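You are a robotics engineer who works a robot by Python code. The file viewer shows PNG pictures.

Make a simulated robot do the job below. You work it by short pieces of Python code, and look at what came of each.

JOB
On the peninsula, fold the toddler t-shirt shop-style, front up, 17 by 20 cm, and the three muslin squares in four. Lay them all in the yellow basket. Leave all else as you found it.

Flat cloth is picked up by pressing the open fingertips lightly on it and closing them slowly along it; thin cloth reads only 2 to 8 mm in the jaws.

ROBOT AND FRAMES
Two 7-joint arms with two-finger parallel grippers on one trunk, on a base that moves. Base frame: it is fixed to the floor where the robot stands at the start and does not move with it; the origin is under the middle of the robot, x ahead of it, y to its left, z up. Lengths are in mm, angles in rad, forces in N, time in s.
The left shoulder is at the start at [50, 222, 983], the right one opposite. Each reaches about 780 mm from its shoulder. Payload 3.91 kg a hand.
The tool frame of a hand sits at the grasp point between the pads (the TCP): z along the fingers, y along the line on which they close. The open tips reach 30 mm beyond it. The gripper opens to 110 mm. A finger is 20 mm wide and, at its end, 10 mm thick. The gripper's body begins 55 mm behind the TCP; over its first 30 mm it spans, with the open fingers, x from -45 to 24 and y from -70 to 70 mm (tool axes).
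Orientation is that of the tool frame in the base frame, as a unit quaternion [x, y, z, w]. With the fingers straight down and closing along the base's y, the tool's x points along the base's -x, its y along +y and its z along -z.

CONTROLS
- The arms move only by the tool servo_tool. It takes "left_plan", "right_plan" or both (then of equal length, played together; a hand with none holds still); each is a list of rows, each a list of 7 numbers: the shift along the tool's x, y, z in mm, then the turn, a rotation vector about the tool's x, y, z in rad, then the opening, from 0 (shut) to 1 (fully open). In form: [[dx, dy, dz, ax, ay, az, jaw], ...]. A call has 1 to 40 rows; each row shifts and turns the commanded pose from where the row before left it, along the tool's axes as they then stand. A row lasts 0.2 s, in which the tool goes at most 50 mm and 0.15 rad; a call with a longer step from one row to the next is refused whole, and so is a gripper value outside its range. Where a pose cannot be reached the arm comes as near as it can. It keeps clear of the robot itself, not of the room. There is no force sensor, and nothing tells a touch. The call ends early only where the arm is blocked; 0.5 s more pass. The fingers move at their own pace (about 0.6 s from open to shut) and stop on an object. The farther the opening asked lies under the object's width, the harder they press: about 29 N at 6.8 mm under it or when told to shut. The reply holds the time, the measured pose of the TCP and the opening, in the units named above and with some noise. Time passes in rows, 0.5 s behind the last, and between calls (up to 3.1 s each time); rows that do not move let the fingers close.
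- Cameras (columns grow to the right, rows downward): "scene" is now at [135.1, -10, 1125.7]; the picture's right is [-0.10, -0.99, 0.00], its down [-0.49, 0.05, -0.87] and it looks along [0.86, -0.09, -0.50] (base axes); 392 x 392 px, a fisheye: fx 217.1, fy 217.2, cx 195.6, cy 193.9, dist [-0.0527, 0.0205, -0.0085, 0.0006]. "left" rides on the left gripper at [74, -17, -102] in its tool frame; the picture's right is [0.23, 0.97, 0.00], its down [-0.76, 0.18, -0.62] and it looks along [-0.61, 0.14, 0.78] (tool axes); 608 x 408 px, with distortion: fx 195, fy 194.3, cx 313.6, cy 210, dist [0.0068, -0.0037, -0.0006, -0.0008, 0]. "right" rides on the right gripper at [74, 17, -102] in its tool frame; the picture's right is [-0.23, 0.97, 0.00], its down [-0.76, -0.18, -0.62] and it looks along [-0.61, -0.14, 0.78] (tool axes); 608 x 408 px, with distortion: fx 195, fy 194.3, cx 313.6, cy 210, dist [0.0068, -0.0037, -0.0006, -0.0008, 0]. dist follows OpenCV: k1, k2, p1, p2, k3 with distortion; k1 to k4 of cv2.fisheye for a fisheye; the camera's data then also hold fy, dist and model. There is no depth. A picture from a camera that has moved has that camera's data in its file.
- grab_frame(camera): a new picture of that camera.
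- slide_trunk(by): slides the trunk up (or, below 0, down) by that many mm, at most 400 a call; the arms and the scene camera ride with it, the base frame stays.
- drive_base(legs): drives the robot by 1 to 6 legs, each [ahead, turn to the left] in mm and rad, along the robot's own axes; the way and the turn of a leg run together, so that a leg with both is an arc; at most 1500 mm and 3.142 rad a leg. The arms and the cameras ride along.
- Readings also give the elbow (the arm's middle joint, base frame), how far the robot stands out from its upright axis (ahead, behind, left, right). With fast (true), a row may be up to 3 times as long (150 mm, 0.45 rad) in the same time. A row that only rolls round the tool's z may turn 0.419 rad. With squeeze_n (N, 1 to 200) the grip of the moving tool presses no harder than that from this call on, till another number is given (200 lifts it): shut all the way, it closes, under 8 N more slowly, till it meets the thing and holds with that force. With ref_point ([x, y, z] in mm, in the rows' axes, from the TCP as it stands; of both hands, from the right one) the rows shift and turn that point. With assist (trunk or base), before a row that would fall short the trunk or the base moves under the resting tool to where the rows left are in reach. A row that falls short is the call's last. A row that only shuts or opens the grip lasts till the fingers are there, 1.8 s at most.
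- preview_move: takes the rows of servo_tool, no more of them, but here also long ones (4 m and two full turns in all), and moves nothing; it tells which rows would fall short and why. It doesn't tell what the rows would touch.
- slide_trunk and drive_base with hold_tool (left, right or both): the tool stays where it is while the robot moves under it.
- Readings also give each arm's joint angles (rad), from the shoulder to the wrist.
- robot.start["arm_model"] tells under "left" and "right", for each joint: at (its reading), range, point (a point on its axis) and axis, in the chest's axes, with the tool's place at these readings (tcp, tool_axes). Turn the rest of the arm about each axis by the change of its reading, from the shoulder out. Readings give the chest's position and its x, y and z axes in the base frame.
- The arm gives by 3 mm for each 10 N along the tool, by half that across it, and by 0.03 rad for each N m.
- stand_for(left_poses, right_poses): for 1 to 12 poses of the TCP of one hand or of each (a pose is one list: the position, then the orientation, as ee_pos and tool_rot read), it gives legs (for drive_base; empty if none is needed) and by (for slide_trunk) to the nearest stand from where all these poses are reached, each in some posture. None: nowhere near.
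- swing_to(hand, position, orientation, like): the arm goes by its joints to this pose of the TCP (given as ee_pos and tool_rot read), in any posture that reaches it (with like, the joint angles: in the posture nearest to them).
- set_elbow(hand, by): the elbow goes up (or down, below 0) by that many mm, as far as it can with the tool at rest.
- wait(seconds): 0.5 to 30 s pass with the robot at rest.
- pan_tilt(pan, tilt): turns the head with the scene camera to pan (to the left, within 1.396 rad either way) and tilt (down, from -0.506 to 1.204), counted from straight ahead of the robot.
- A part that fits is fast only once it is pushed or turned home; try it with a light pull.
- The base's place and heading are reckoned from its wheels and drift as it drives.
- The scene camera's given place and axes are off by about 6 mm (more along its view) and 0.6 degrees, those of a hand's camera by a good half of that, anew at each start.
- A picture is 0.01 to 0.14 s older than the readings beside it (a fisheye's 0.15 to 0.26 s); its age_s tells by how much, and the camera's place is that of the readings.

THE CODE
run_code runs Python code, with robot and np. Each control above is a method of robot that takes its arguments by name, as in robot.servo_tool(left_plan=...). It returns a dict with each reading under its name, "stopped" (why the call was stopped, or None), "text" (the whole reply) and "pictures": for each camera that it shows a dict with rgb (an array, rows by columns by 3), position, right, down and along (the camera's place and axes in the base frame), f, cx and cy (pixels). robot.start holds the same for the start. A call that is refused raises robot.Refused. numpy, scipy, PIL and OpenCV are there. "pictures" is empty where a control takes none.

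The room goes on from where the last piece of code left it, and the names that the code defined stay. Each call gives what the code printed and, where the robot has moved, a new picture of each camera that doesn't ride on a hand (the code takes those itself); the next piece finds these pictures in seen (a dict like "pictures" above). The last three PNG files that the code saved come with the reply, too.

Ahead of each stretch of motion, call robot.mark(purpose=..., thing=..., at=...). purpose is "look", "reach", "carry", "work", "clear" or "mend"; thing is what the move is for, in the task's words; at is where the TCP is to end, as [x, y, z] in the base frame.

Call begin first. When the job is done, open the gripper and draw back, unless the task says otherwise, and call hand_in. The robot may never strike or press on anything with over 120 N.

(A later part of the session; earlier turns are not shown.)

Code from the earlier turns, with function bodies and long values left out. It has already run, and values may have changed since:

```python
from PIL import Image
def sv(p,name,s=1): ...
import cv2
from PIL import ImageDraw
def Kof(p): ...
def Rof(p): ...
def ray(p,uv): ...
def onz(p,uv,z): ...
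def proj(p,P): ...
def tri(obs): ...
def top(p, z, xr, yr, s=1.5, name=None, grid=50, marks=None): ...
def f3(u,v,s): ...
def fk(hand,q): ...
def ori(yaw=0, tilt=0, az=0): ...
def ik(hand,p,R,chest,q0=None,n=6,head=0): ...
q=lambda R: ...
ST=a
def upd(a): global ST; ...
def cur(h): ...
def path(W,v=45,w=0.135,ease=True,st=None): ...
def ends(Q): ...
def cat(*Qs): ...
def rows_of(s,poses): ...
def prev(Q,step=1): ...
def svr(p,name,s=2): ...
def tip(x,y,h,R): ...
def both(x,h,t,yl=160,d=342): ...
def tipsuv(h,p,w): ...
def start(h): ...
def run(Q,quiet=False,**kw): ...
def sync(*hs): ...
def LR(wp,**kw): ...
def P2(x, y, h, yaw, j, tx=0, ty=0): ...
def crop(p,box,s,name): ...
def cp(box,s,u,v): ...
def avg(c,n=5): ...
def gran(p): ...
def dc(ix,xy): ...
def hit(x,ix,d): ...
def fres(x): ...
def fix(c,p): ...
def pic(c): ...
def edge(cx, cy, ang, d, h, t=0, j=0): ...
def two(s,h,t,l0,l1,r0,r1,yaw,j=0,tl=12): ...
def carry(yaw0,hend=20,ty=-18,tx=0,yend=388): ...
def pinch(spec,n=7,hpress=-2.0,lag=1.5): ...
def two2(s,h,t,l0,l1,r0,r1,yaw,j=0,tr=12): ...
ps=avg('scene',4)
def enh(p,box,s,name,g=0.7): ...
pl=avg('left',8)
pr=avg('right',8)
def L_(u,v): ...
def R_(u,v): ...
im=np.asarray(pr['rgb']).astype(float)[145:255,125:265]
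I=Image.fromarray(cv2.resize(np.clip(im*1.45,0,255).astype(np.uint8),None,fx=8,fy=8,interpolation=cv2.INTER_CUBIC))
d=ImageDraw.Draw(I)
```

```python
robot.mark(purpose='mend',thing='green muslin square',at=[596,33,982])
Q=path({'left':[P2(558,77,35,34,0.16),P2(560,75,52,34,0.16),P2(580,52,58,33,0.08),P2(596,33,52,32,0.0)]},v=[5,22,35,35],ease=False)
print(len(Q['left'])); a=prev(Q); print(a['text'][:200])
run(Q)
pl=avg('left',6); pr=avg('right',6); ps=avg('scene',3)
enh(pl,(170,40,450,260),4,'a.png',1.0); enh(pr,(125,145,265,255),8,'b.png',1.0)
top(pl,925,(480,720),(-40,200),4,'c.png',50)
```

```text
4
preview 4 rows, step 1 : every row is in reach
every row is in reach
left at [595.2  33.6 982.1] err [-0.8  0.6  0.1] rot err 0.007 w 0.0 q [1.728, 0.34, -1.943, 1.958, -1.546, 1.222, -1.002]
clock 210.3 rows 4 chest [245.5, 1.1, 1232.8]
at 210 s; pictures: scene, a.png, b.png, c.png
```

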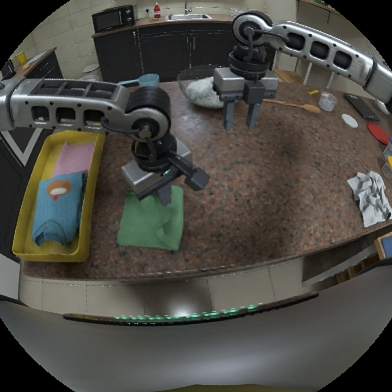

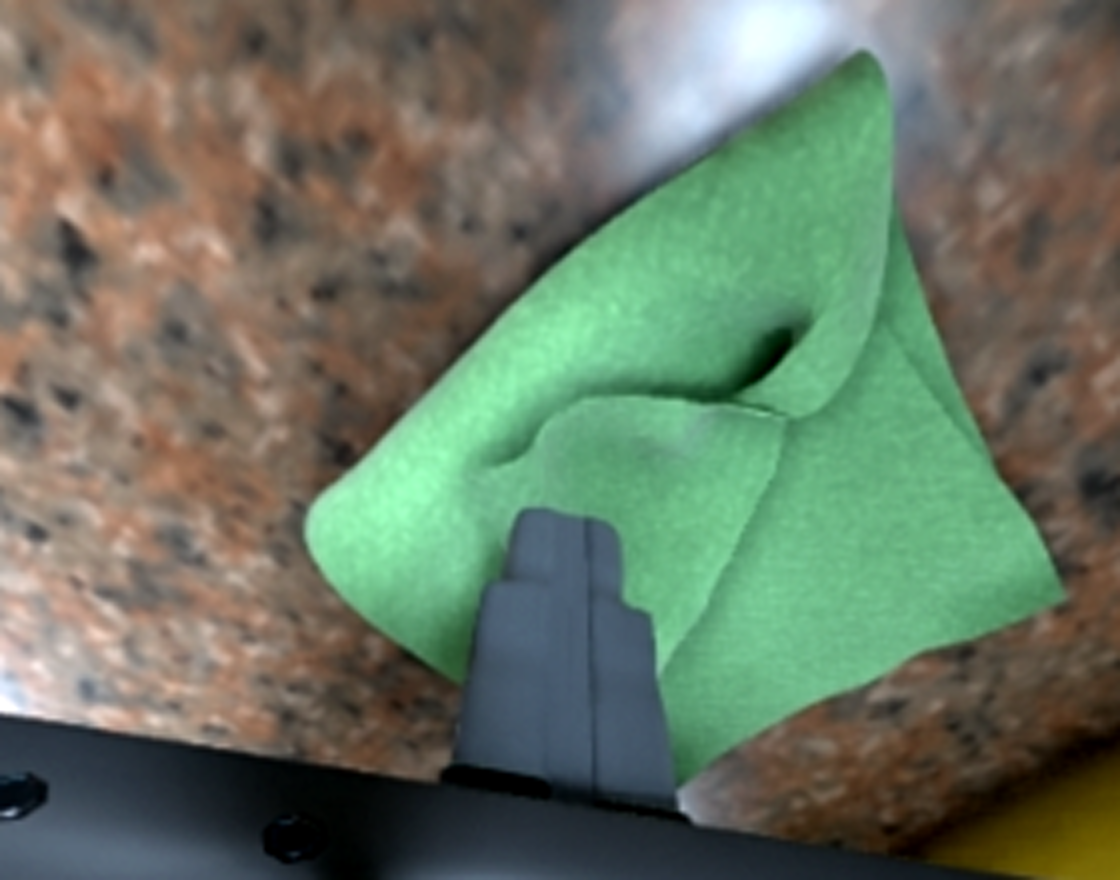

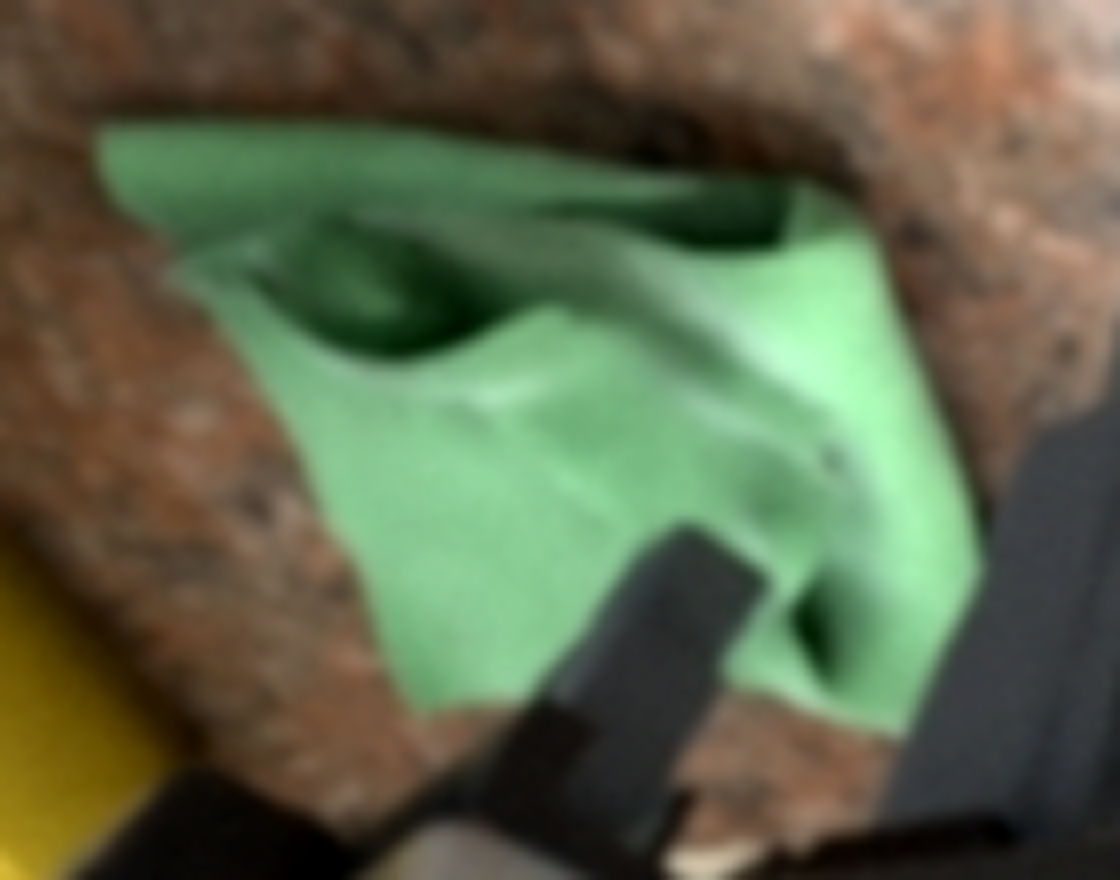

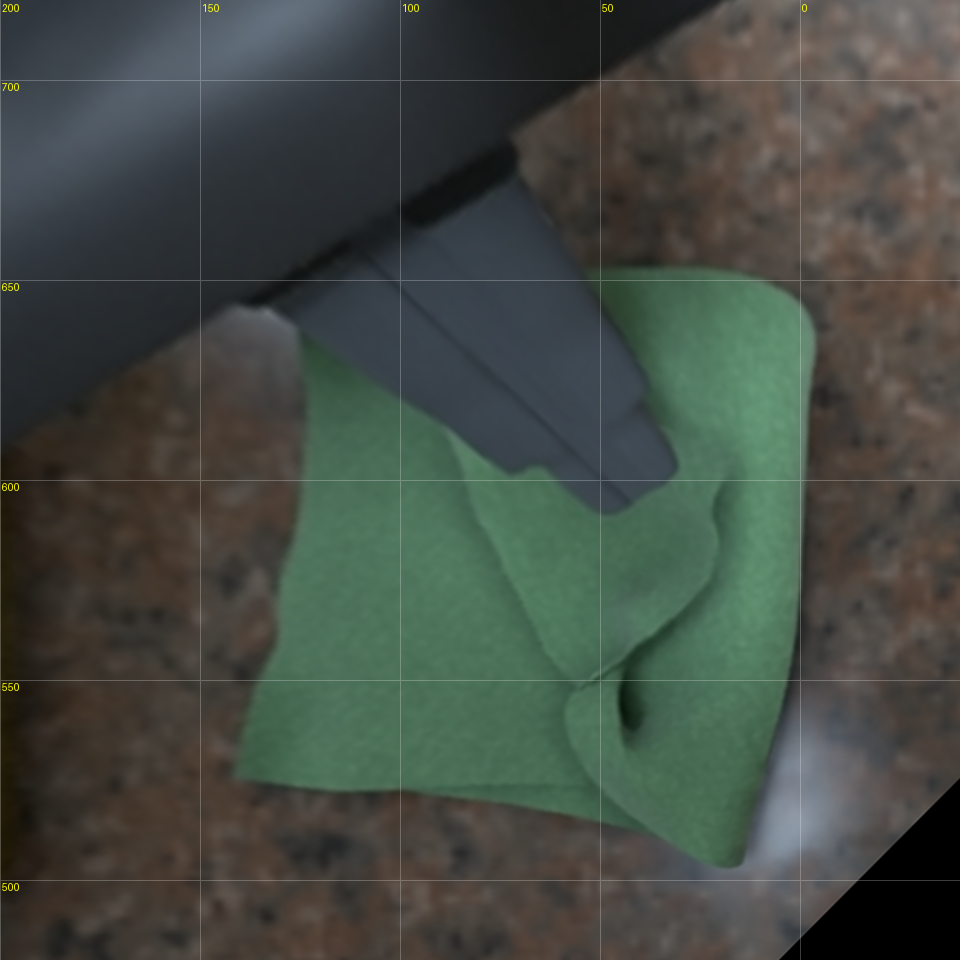

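```python
pl=avg('left',16); ps=avg('scene',12)
def enh2(p,box,s,name,lo=None,hi=None,sh=1.0):
    im=np.asarray(p['rgb']).astype(np.float32)[box[1]:box[3],box[0]:box[2]]
    G=im.mean(2); G=G+sh*(G-cv2.GaussianBlur(G,(0,0),1.5))
    m=(im[...,1]>im[...,0]*1.15)
    a,b=np.percentile(G[m],[1,99.7]); lo=a if lo is None else lo; hi=b if hi is None else hi
    o=np.clip((G-lo)/(hi-lo),0,1)*255
    Image.fromarray(np.clip(cv2.resize(o,None,fx=s,fy=s,interpolation=cv2.INTER_LANCZOS4),0,255).astype(np.uint8)).save(name)
enh2(pl,(275,90,400,215),9,'a.png')
enh2(ps,(112,180,192,256),13,'b.png')
pr=avg('right',16); enh2(pr,(130,150,255,245),9,'c.png',sh=1.5)
```

```text
at 210 s; pictures: a.png, b.png, c.png
```

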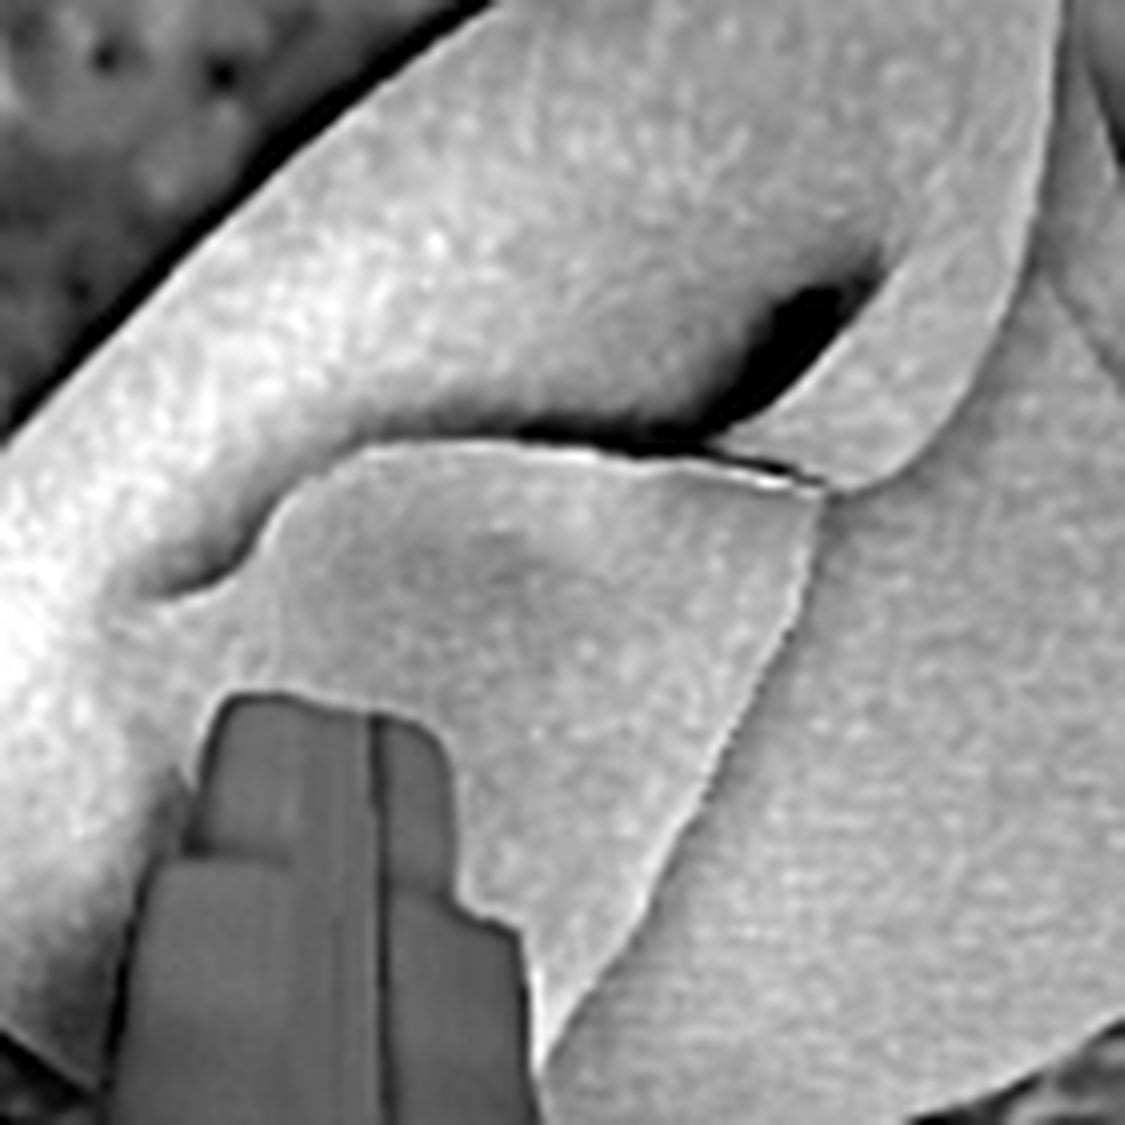

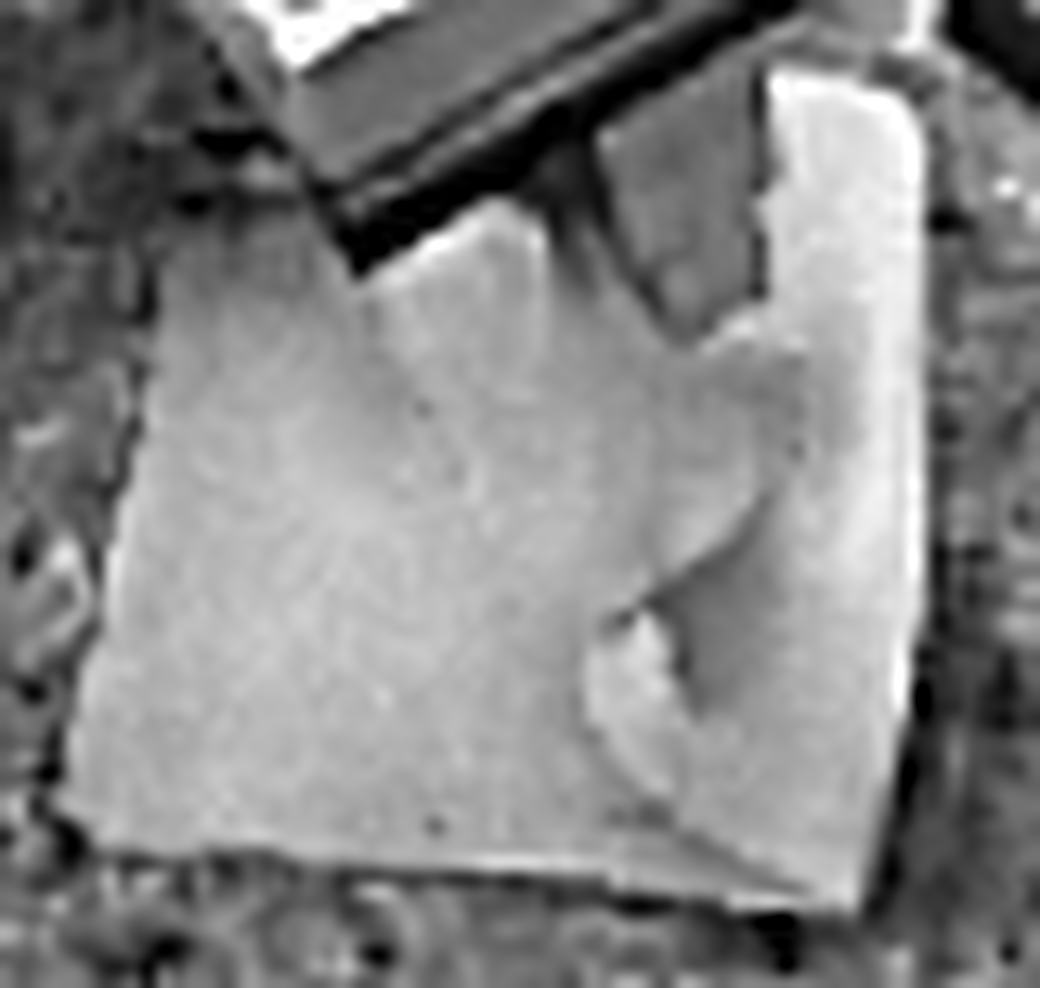

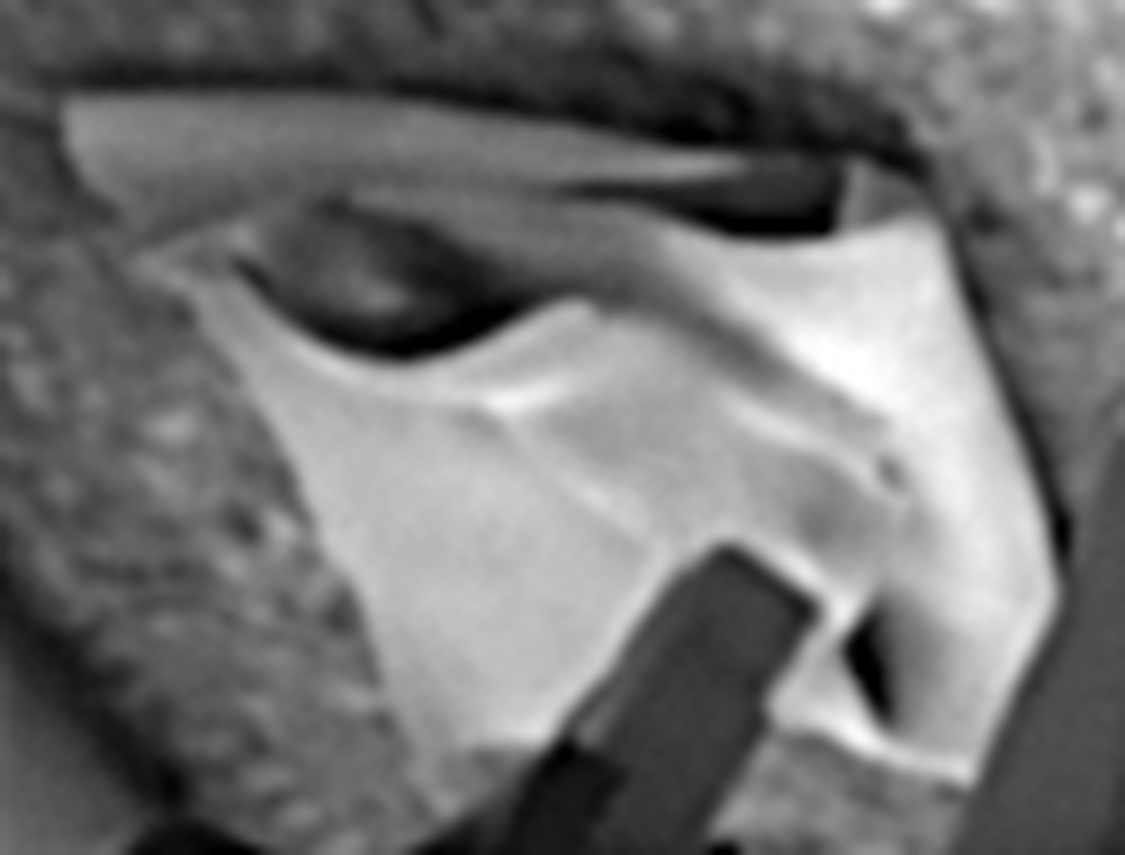

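```python
print(ori(-98,35,82).round(2))
def pinw(h,j=0.655,off=0):
    R=ori(-98,35,82); n=np.array([np.cos(np.radians(82)),np.sin(np.radians(82))]); c=np.array([591,11])+n*(8.2+off)
    return (tip(c[0],c[1],h+5.7,R),R,j)
Rm=ori(-120,22,82)
QA=path({'right':[(tip(630,-50,100,Rm),Rm,0.6),pinw(42,off=-6),pinw(14,off=-1),pinw(-1.5)],
         'left':[P2(582,50,50,34,0,0,-10),P2(576,55,44,34,0,0,-12),P2(575,55,32,34,0,0,-12),P2(575,55,20,34,0,0,-12)]},v=[45,40,22,12])
QB=path({'right':[pinw(-1.5)]*2,'left':[P2(575,55,10,34,0,0,-12),P2(575,55,5,34,0,0,-12)]},v=[10,5],ease=False,st=ends(QA))
QC=path({'right':[pinw(-1.5)]*3,'left':[P2(566,75,5,28,0,0,-9),P2(554,105,4,17,0,0,-5),P2(543,134,4,6,0,0,-3)]},v=12,st=ends(QB))
Q=cat(QA,QB,QC); print(len(QA['left']),len(QB['left']),len(QC['left']))
print(prev(Q)['text'][:700])
```

```text
[[ 0.11  0.99  0.08]
 [ 0.81 -0.14  0.57]
 [ 0.57 -0.   -0.82]]
15 2 8
preview 25 rows, step 1 : every row is in reach
every row is in reach
at 210 s; pictures: scene
```

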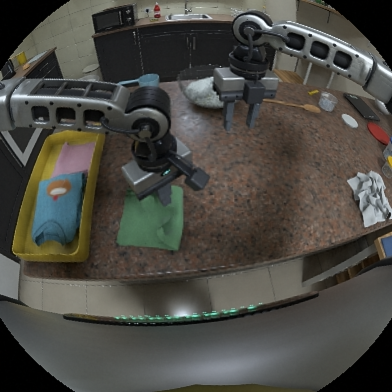

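```python
robot.mark(purpose='mend',thing='green muslin square',at=QB['left'][-1][0].round().tolist())
run(cat(QA,QB))
pl=avg('left',6); pr=avg('right',6)
sv(pl,'a.png',2); sv(pr,'b.png',2)
```

```text
right at [590.7   2.7 932.3] err [1.  0.6 3.5] rot err 0.01 w 72.2 q [1.213, 0.649, -1.709, 2.058, -2.018, 0.782, 0.044]
left at [574.   61.9 934.4] err [-1.   0.7  0.1] rot err 0.009 w 0.0 q [1.602, 0.562, -2.021, 2.101, -1.768, 0.979, -0.979]
clock 214.1 rows 17 chest [245.2, 1.0, 1233.1]
at 214 s; pictures: scene, a.png, b.png
```

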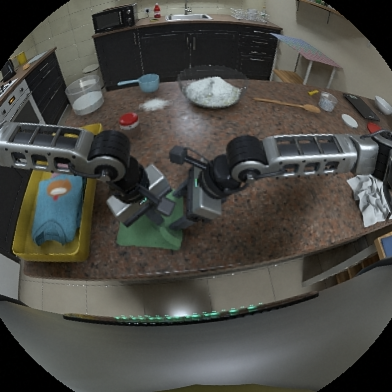

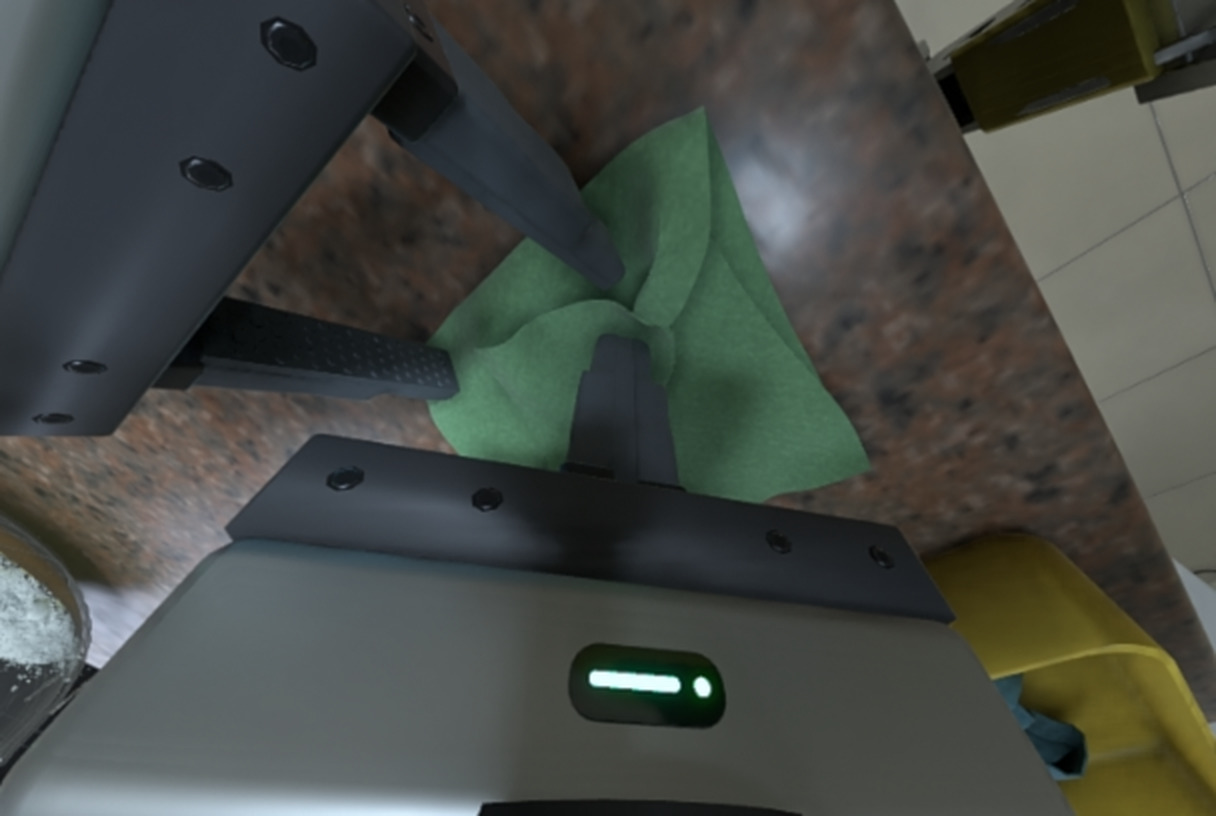

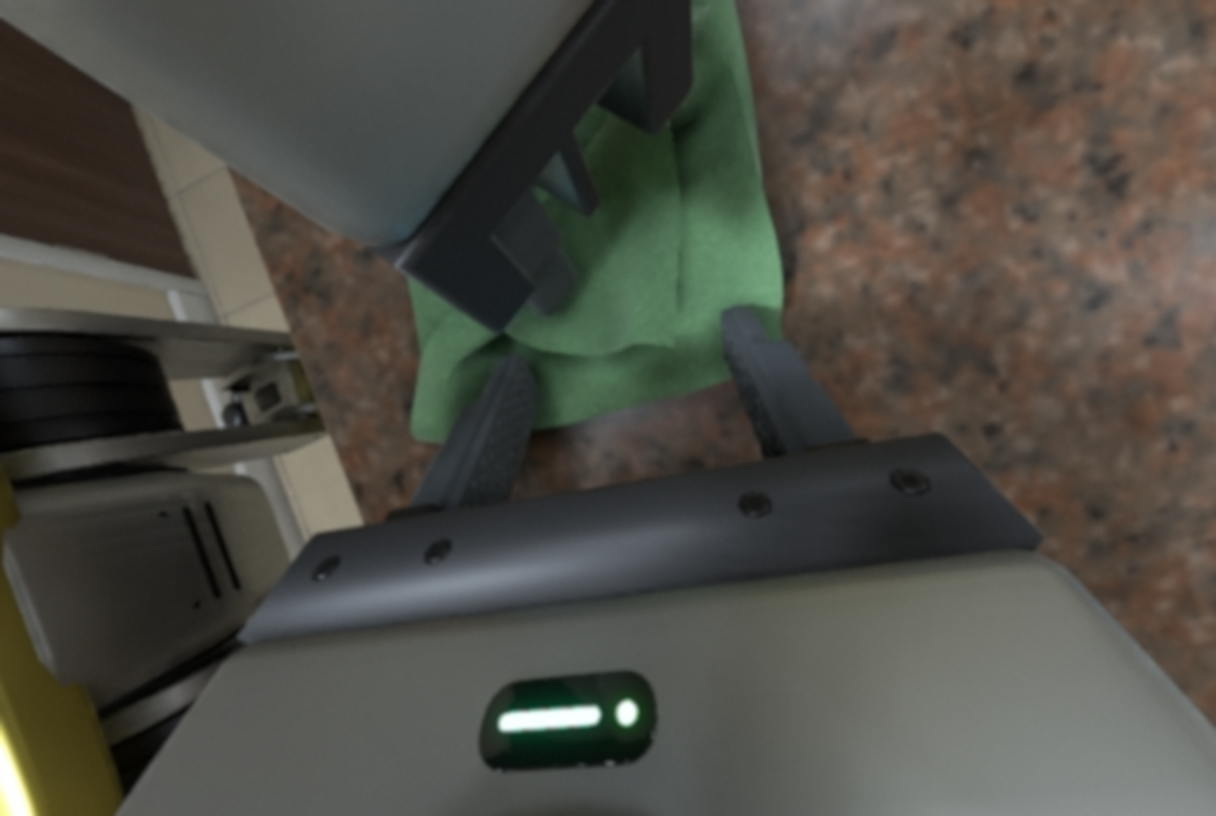

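```python
pl=avg('left',12); pr=avg('right',16)
enh2(pr,(245,50,395,205),7,'a.png',sh=1.5); enh2(pl,(210,120,360,235),8,'b.png')
top(pr,912,(500,700),(-20,160),5,'c.png',50)
```

```text
at 214 s; pictures: a.png, b.png, c.png
```

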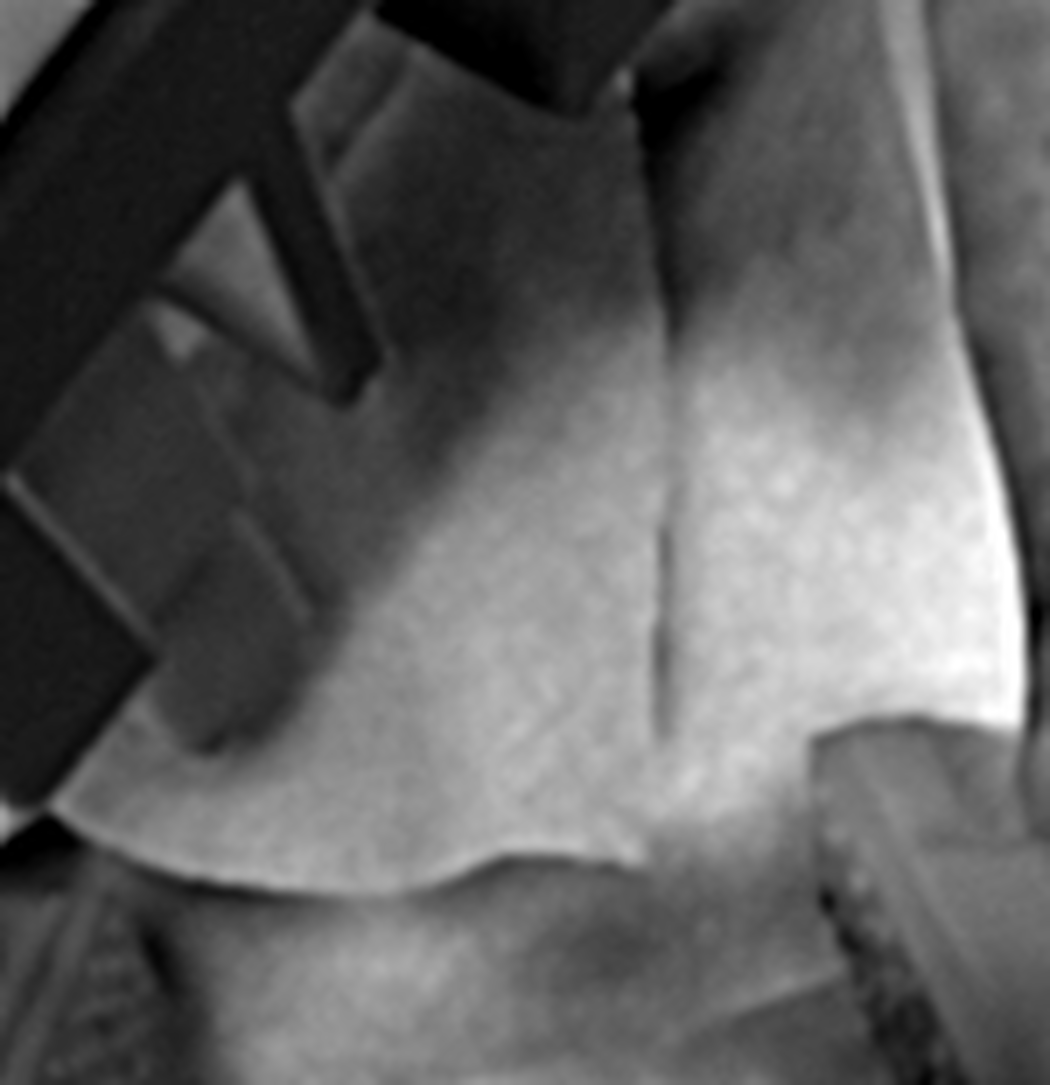

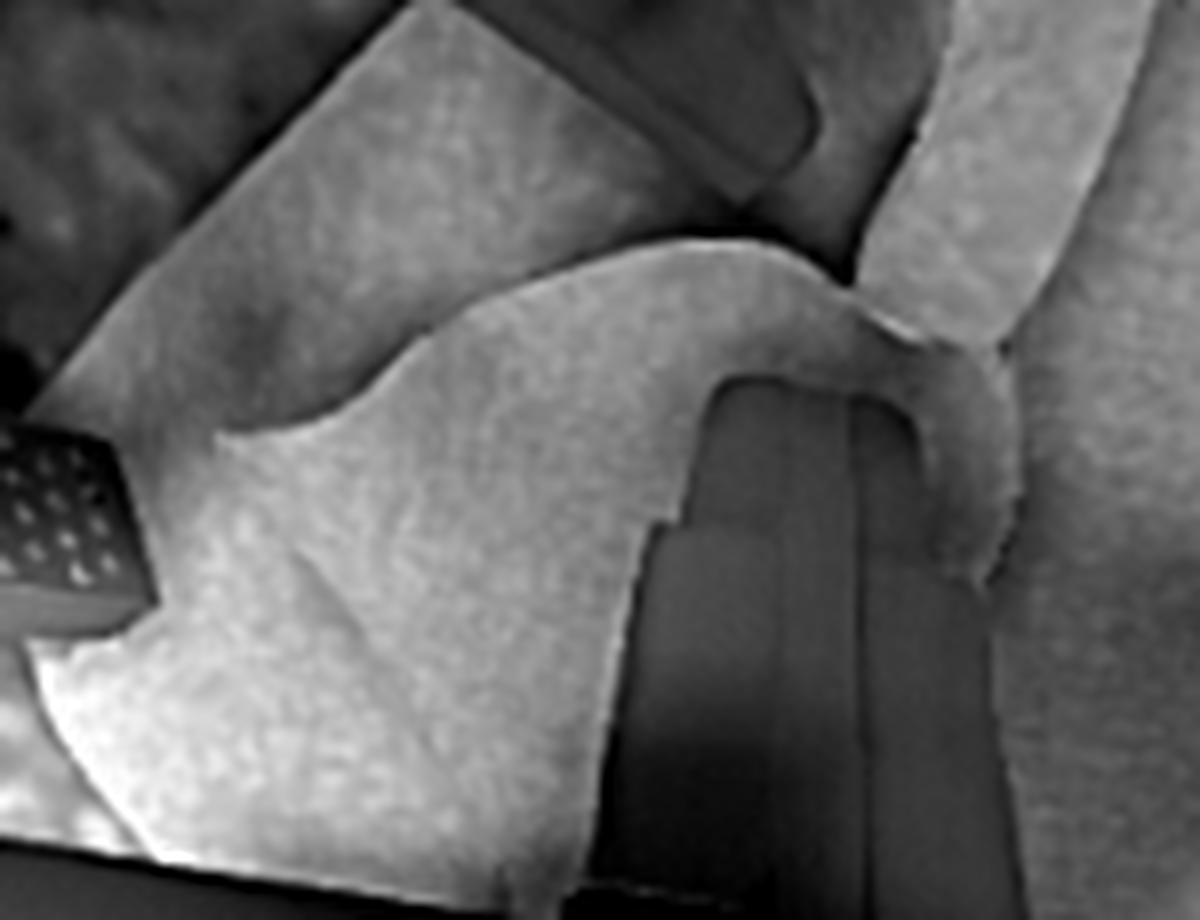

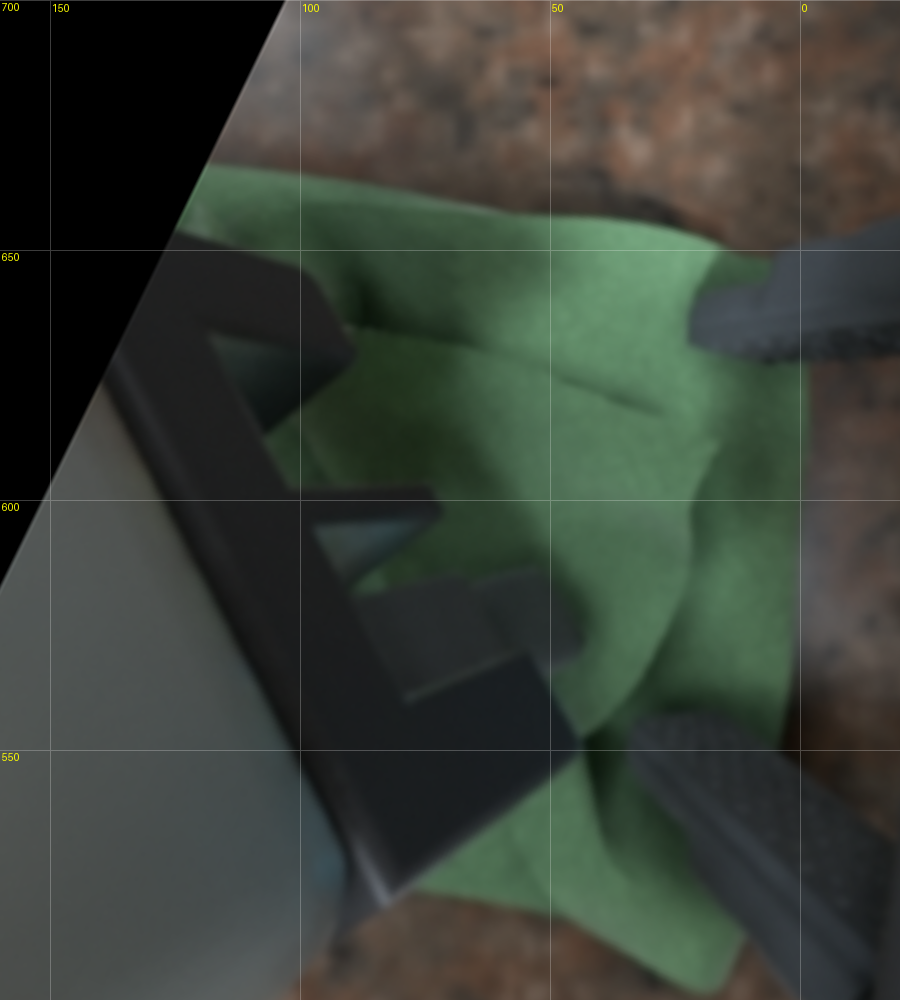

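```python
Q1=path({'left':[P2(566,72,4.5,34,0,0,-12),P2(556,89,4.5,34,0,0,-12),P2(556,92,16,34,0,0,-12),P2(566,84,38,34,0,0,-12)]},v=[10,11,14,25],ease=False)
robot.mark(purpose='mend',thing='green muslin square',at=Q1['left'][-1][0].round().tolist())
print(len(Q1['left']),prev(Q1)['text'][:100])
run(Q1)
pl=avg('left',8); pr=avg('right',10)
enh(pr,(195,0,405,225),5,'a.png',1.0); enh(pl,(170,40,450,260),4,'b.png',1.0)
top(pr,912,(500,700),(-20,160),5,'c.png',50)
```

```text
preview 6 rows, step 1 : every row is in reach
6 every row is in reach
left at [564.8  91.2 968.1] err [-1.2  1.   0.8] rot err 0.006 w 0.0 q [1.698, 0.691, -2.023, 2.217, -1.702, 1.009, -1.026]
clock 215.9 rows 6 chest [245.2, 0.9, 1234.4]
at 216 s; pictures: scene, a.png, b.png, c.png
```

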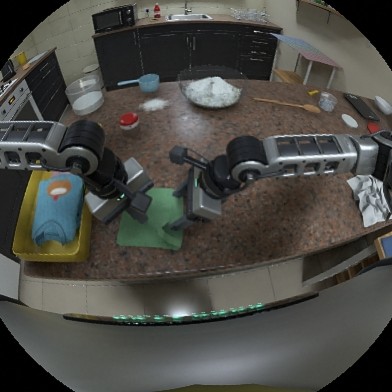

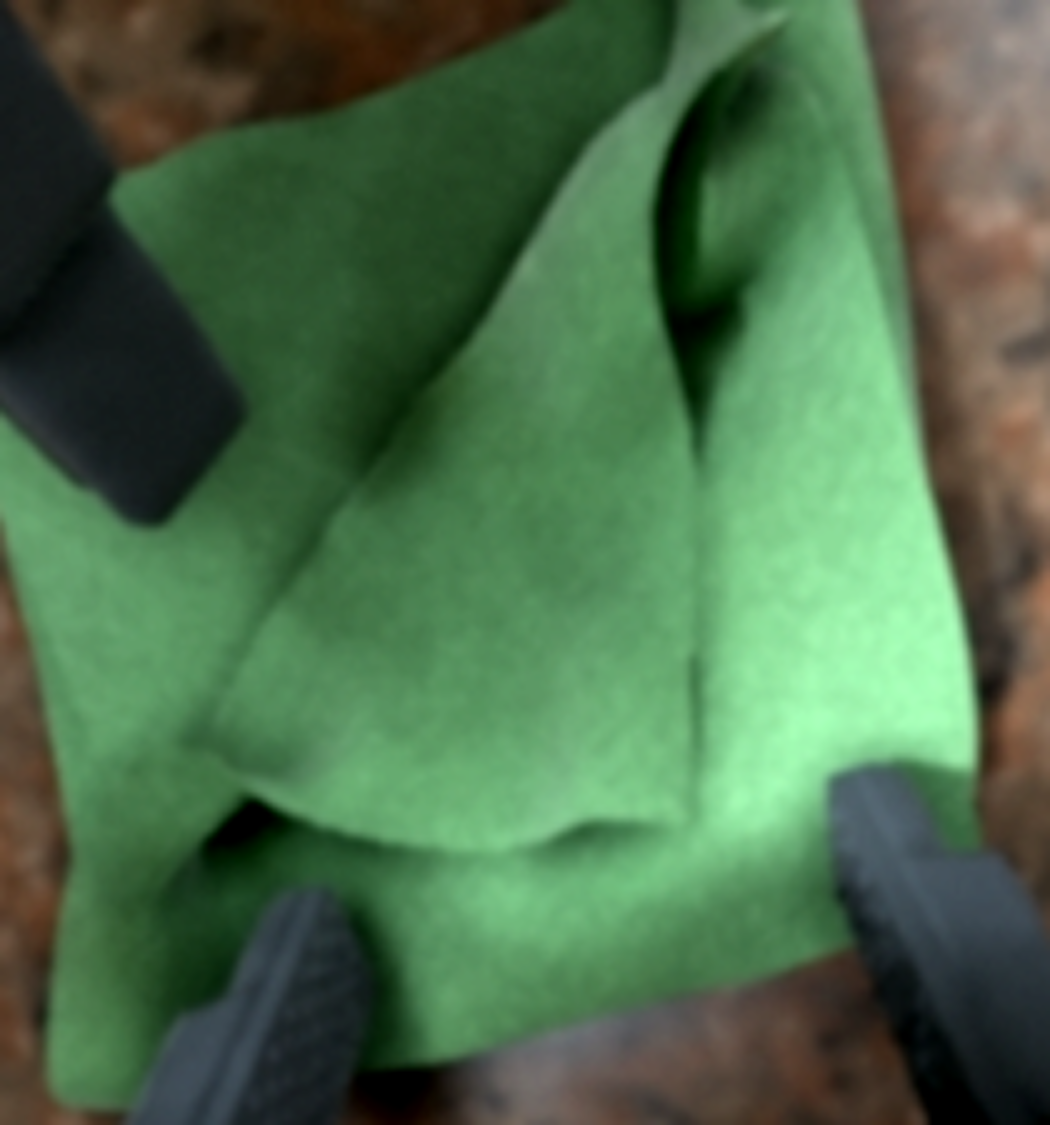

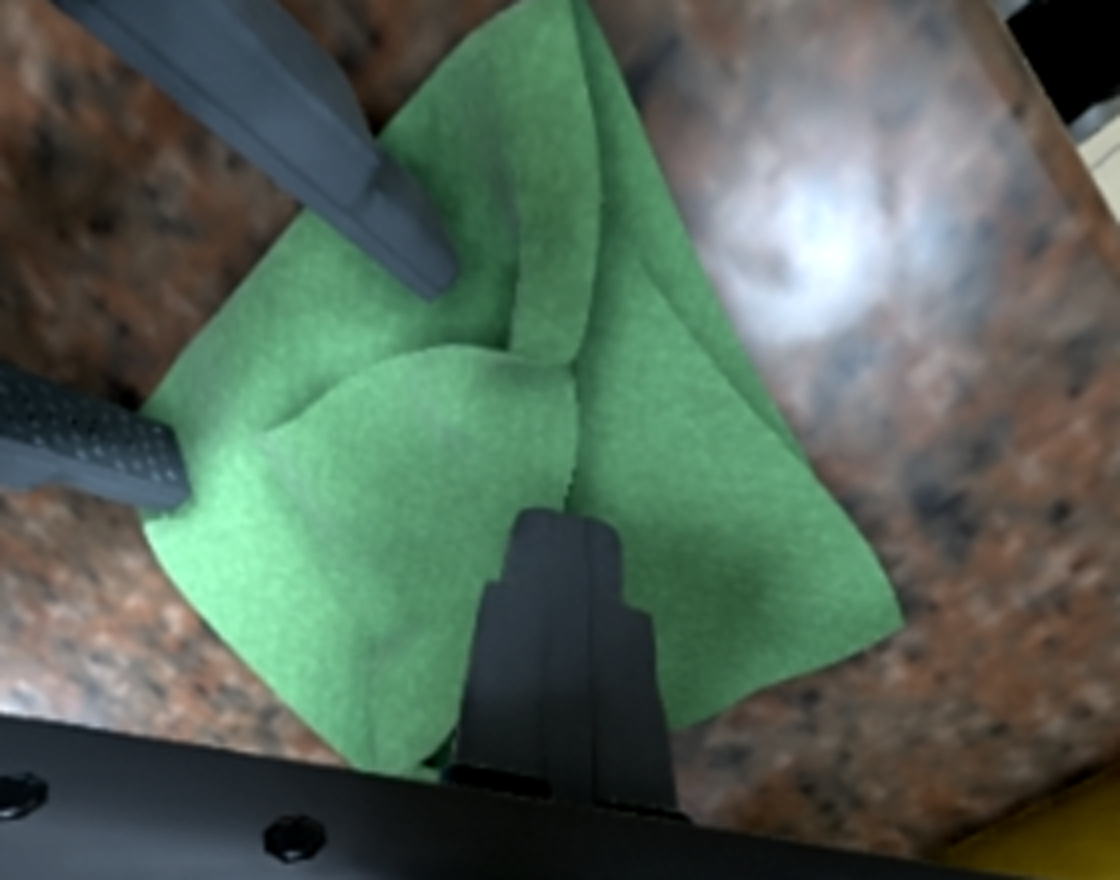

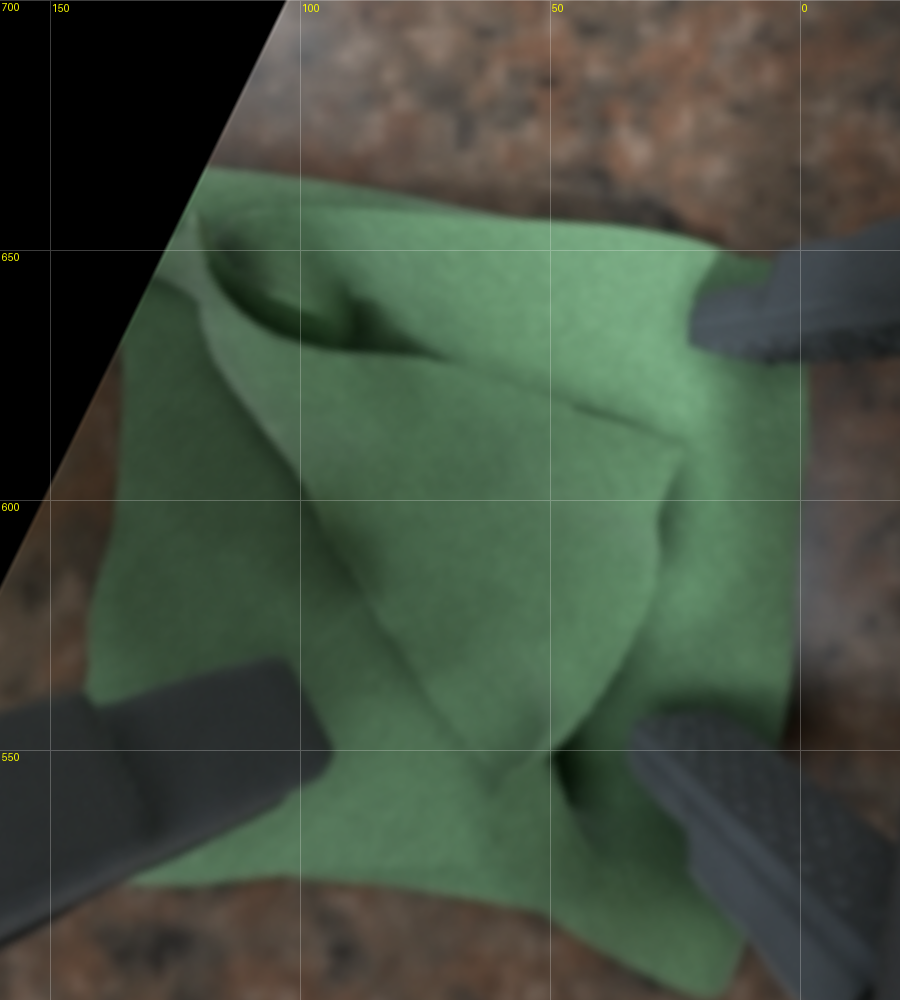

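```python
def L_(u,v): return (170+(u+.5)/4-.5,40+(v+.5)/4-.5)
def R_(u,v): return (195+(u+.5)/5-.5,0+(v+.5)/5-.5)
for nm,l,r in [('K4',(260,432),(692,822)),('A',(572,370),(200,742)),('bandedge',(512,352),(250,800))]:
    print(nm,tri([(pl,L_(*l)),(pr,R_(*r))]))
print(pl['position'],pr['position'])
ps=avg('scene',14)
box=(140,195,195,250); s=18
enh2(ps,box,s,'a.png',sh=1.5); I=Image.open('a.png').convert('RGB'); d=ImageDraw.Draw(I)
E=[(692,822),(600,822),(520,847),(440,850),(360,838),(290,815),(240,785)]
for z,c in [(910,'blue'),(920,'yellow'),(930,'red')]:
    uv=proj(ps,np.array([onz(pr,R_(*e),z) for e in E])); 
    for u,v in uv:
        u=(u-box[0]+.5)*s; v=(v-box[1]+.5)*s; d.ellipse([u-3,v-3,u+3,v+3],fill=c)
I.save('a.png')
box=(215,100,335,200); s=9
enh2(pl,box,s,'b.png',sh=1.0); I=Image.open('b.png').convert('RGB'); d=ImageDraw.Draw(I)
for z,c in [(910,'blue'),(920,'yellow'),(930,'red')]:
    uv=proj(pl,np.array([onz(pr,R_(*e),z) for e in E])); 
    for u,v in uv:
        u=(u-box[0]+.5)*s; v=(v-box[1]+.5)*s; d.ellipse([u-3,v-3,u+3,v+3],fill=c)
I.save('b.png')
for e in E: print(onz(pr,R_(*e),920).round(1))
```

```text
K4 (array([610.94621508,  23.83344269, 905.22088328]), [0.3267284591964194, 0.32672845919647353])
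A (array([543.74846909,  61.76976682, 910.72254267]), [0.6109777665560331, 0.6109777665559564])
bandedge (array([549.82893134,  50.32714707, 913.45577397]), [1.4245188243954283, 1.4245188243953126])
[ 509.70231794   61.44067063 1083.11582641] [ 607.74915267   -1.1396347  1056.31708769]
[[610.8  21.6 920. ]]
[[598.9  26.1 920. ]]
[[587.1  26.7 920. ]]
[[576.1  30.3 920. ]]
[[565.5  35.9 920. ]]
[[556.8  42.7 920. ]]
[[551.1  49.3 920. ]]
at 216 s; pictures: a.png, b.png
```

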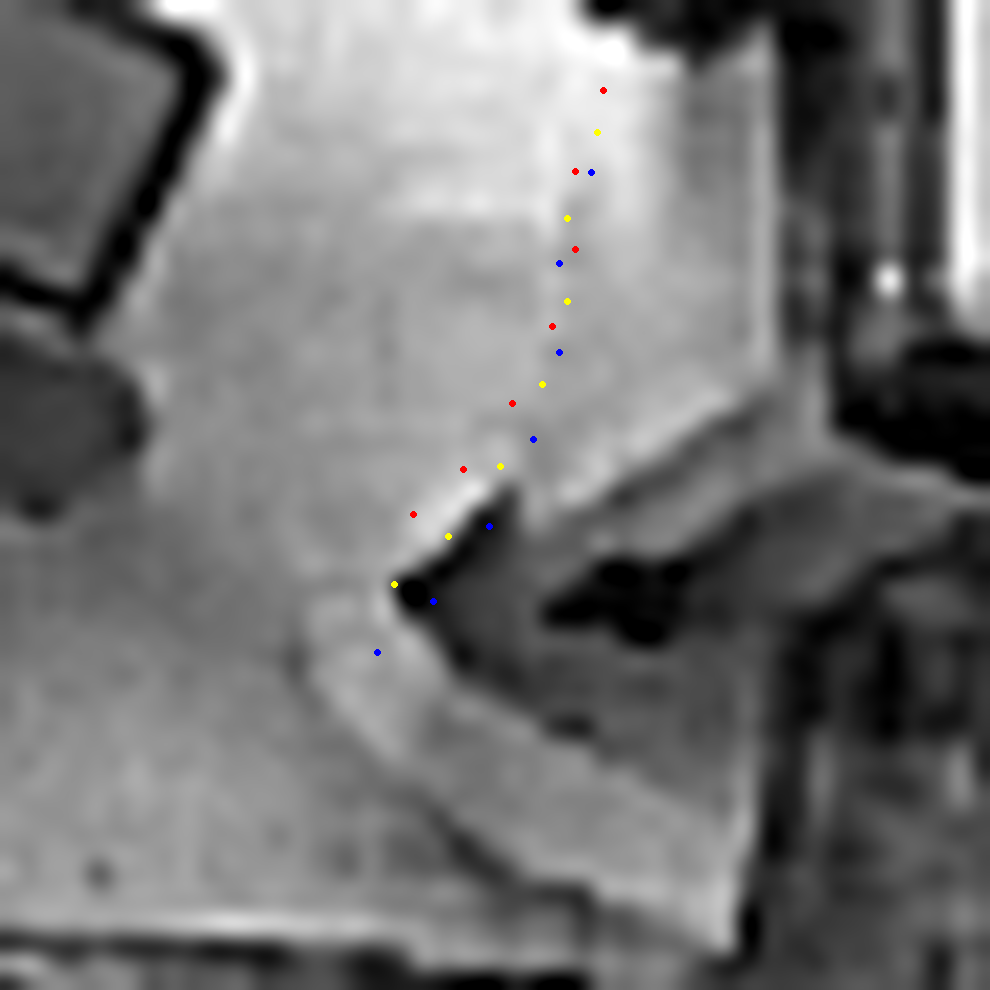

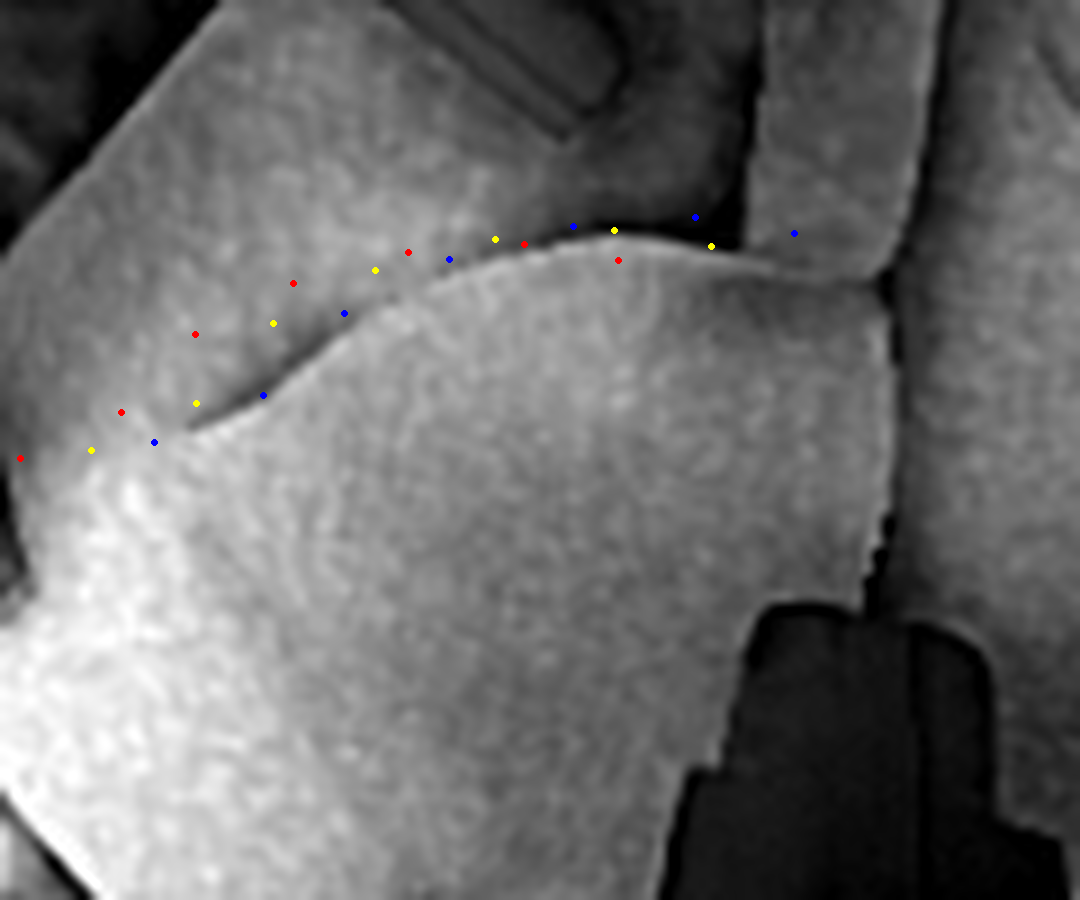

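```python
def pinw(h,lean=35,j=0.655,off=0):
    R=ori(-98,lean,82); n=np.array([np.cos(np.radians(82)),np.sin(np.radians(82))]); a=np.radians(lean)
    c=np.array([591,11])+n*(10*np.cos(a)+off)
    return (tip(c[0],c[1],h+10*np.sin(a),R),R,j)
K4=np.array([611,23.5]); dd=np.array([-np.sin(np.radians(34)),np.cos(np.radians(34))]); c0=K4+27.5*dd+[1.5,0.5]; c1=c0+16.5*dd
QA=path({'right':[pinw(-1.5,46),pinw(-1.5,58),pinw(-1.5,58),pinw(-1.5,58)],
         'left':[P2(576,72,36,34,0.15,0,-8),P2(c0[0]-3,c0[1]+4,27,34,0.3,0,-1),P2(c0[0],c0[1],12,34,0.3),P2(c0[0],c0[1],1.5,34,0.3)]},v=[30,30,14,7])
QB=pinch({'left':(c0[0],c0[1],c1[0],c1[1],ori(34),0.3)},n=7,hpress=1.5,lag=0.3)
print(c0,c1,len(QA['left']),prev(QA)['text'][:600])
```

```text
preview 7 rows, step 1 : every row is in reach
[597.12219515  46.79853325] [587.89551225  60.47765319] 7 every row is in reach
at 216 s; pictures: scene
```

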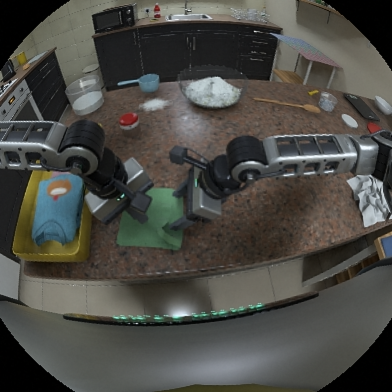

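```python
robot.mark(purpose='mend',thing='green muslin square',at=QB['left'][-1][0].round().tolist())
run(QA)
pl=avg('left',6); pr=avg('right',8)
sv(pl,'a.png',2); sv(pr,'b.png',2); print(ST.get('right_elbow'))
```

```text
right at [589.1  -8.  926. ] err [0.9 0.9 3.1] rot err 0.013 w 72.2 q [1.124, 0.813, -1.815, 2.016, -1.73, 0.215, -0.431]
left at [596.4  47.8 932.9] err [-0.7  1.   1.4] rot err 0.004 w 32.9 q [1.644, 0.356, -2.03, 1.936, -1.662, 1.138, -0.967]
clock 217.7 rows 7 chest [244.9, 1.0, 1232.1]
[490.0, -425.0, 1133.0]
at 218 s; pictures: scene, a.png, b.png
```

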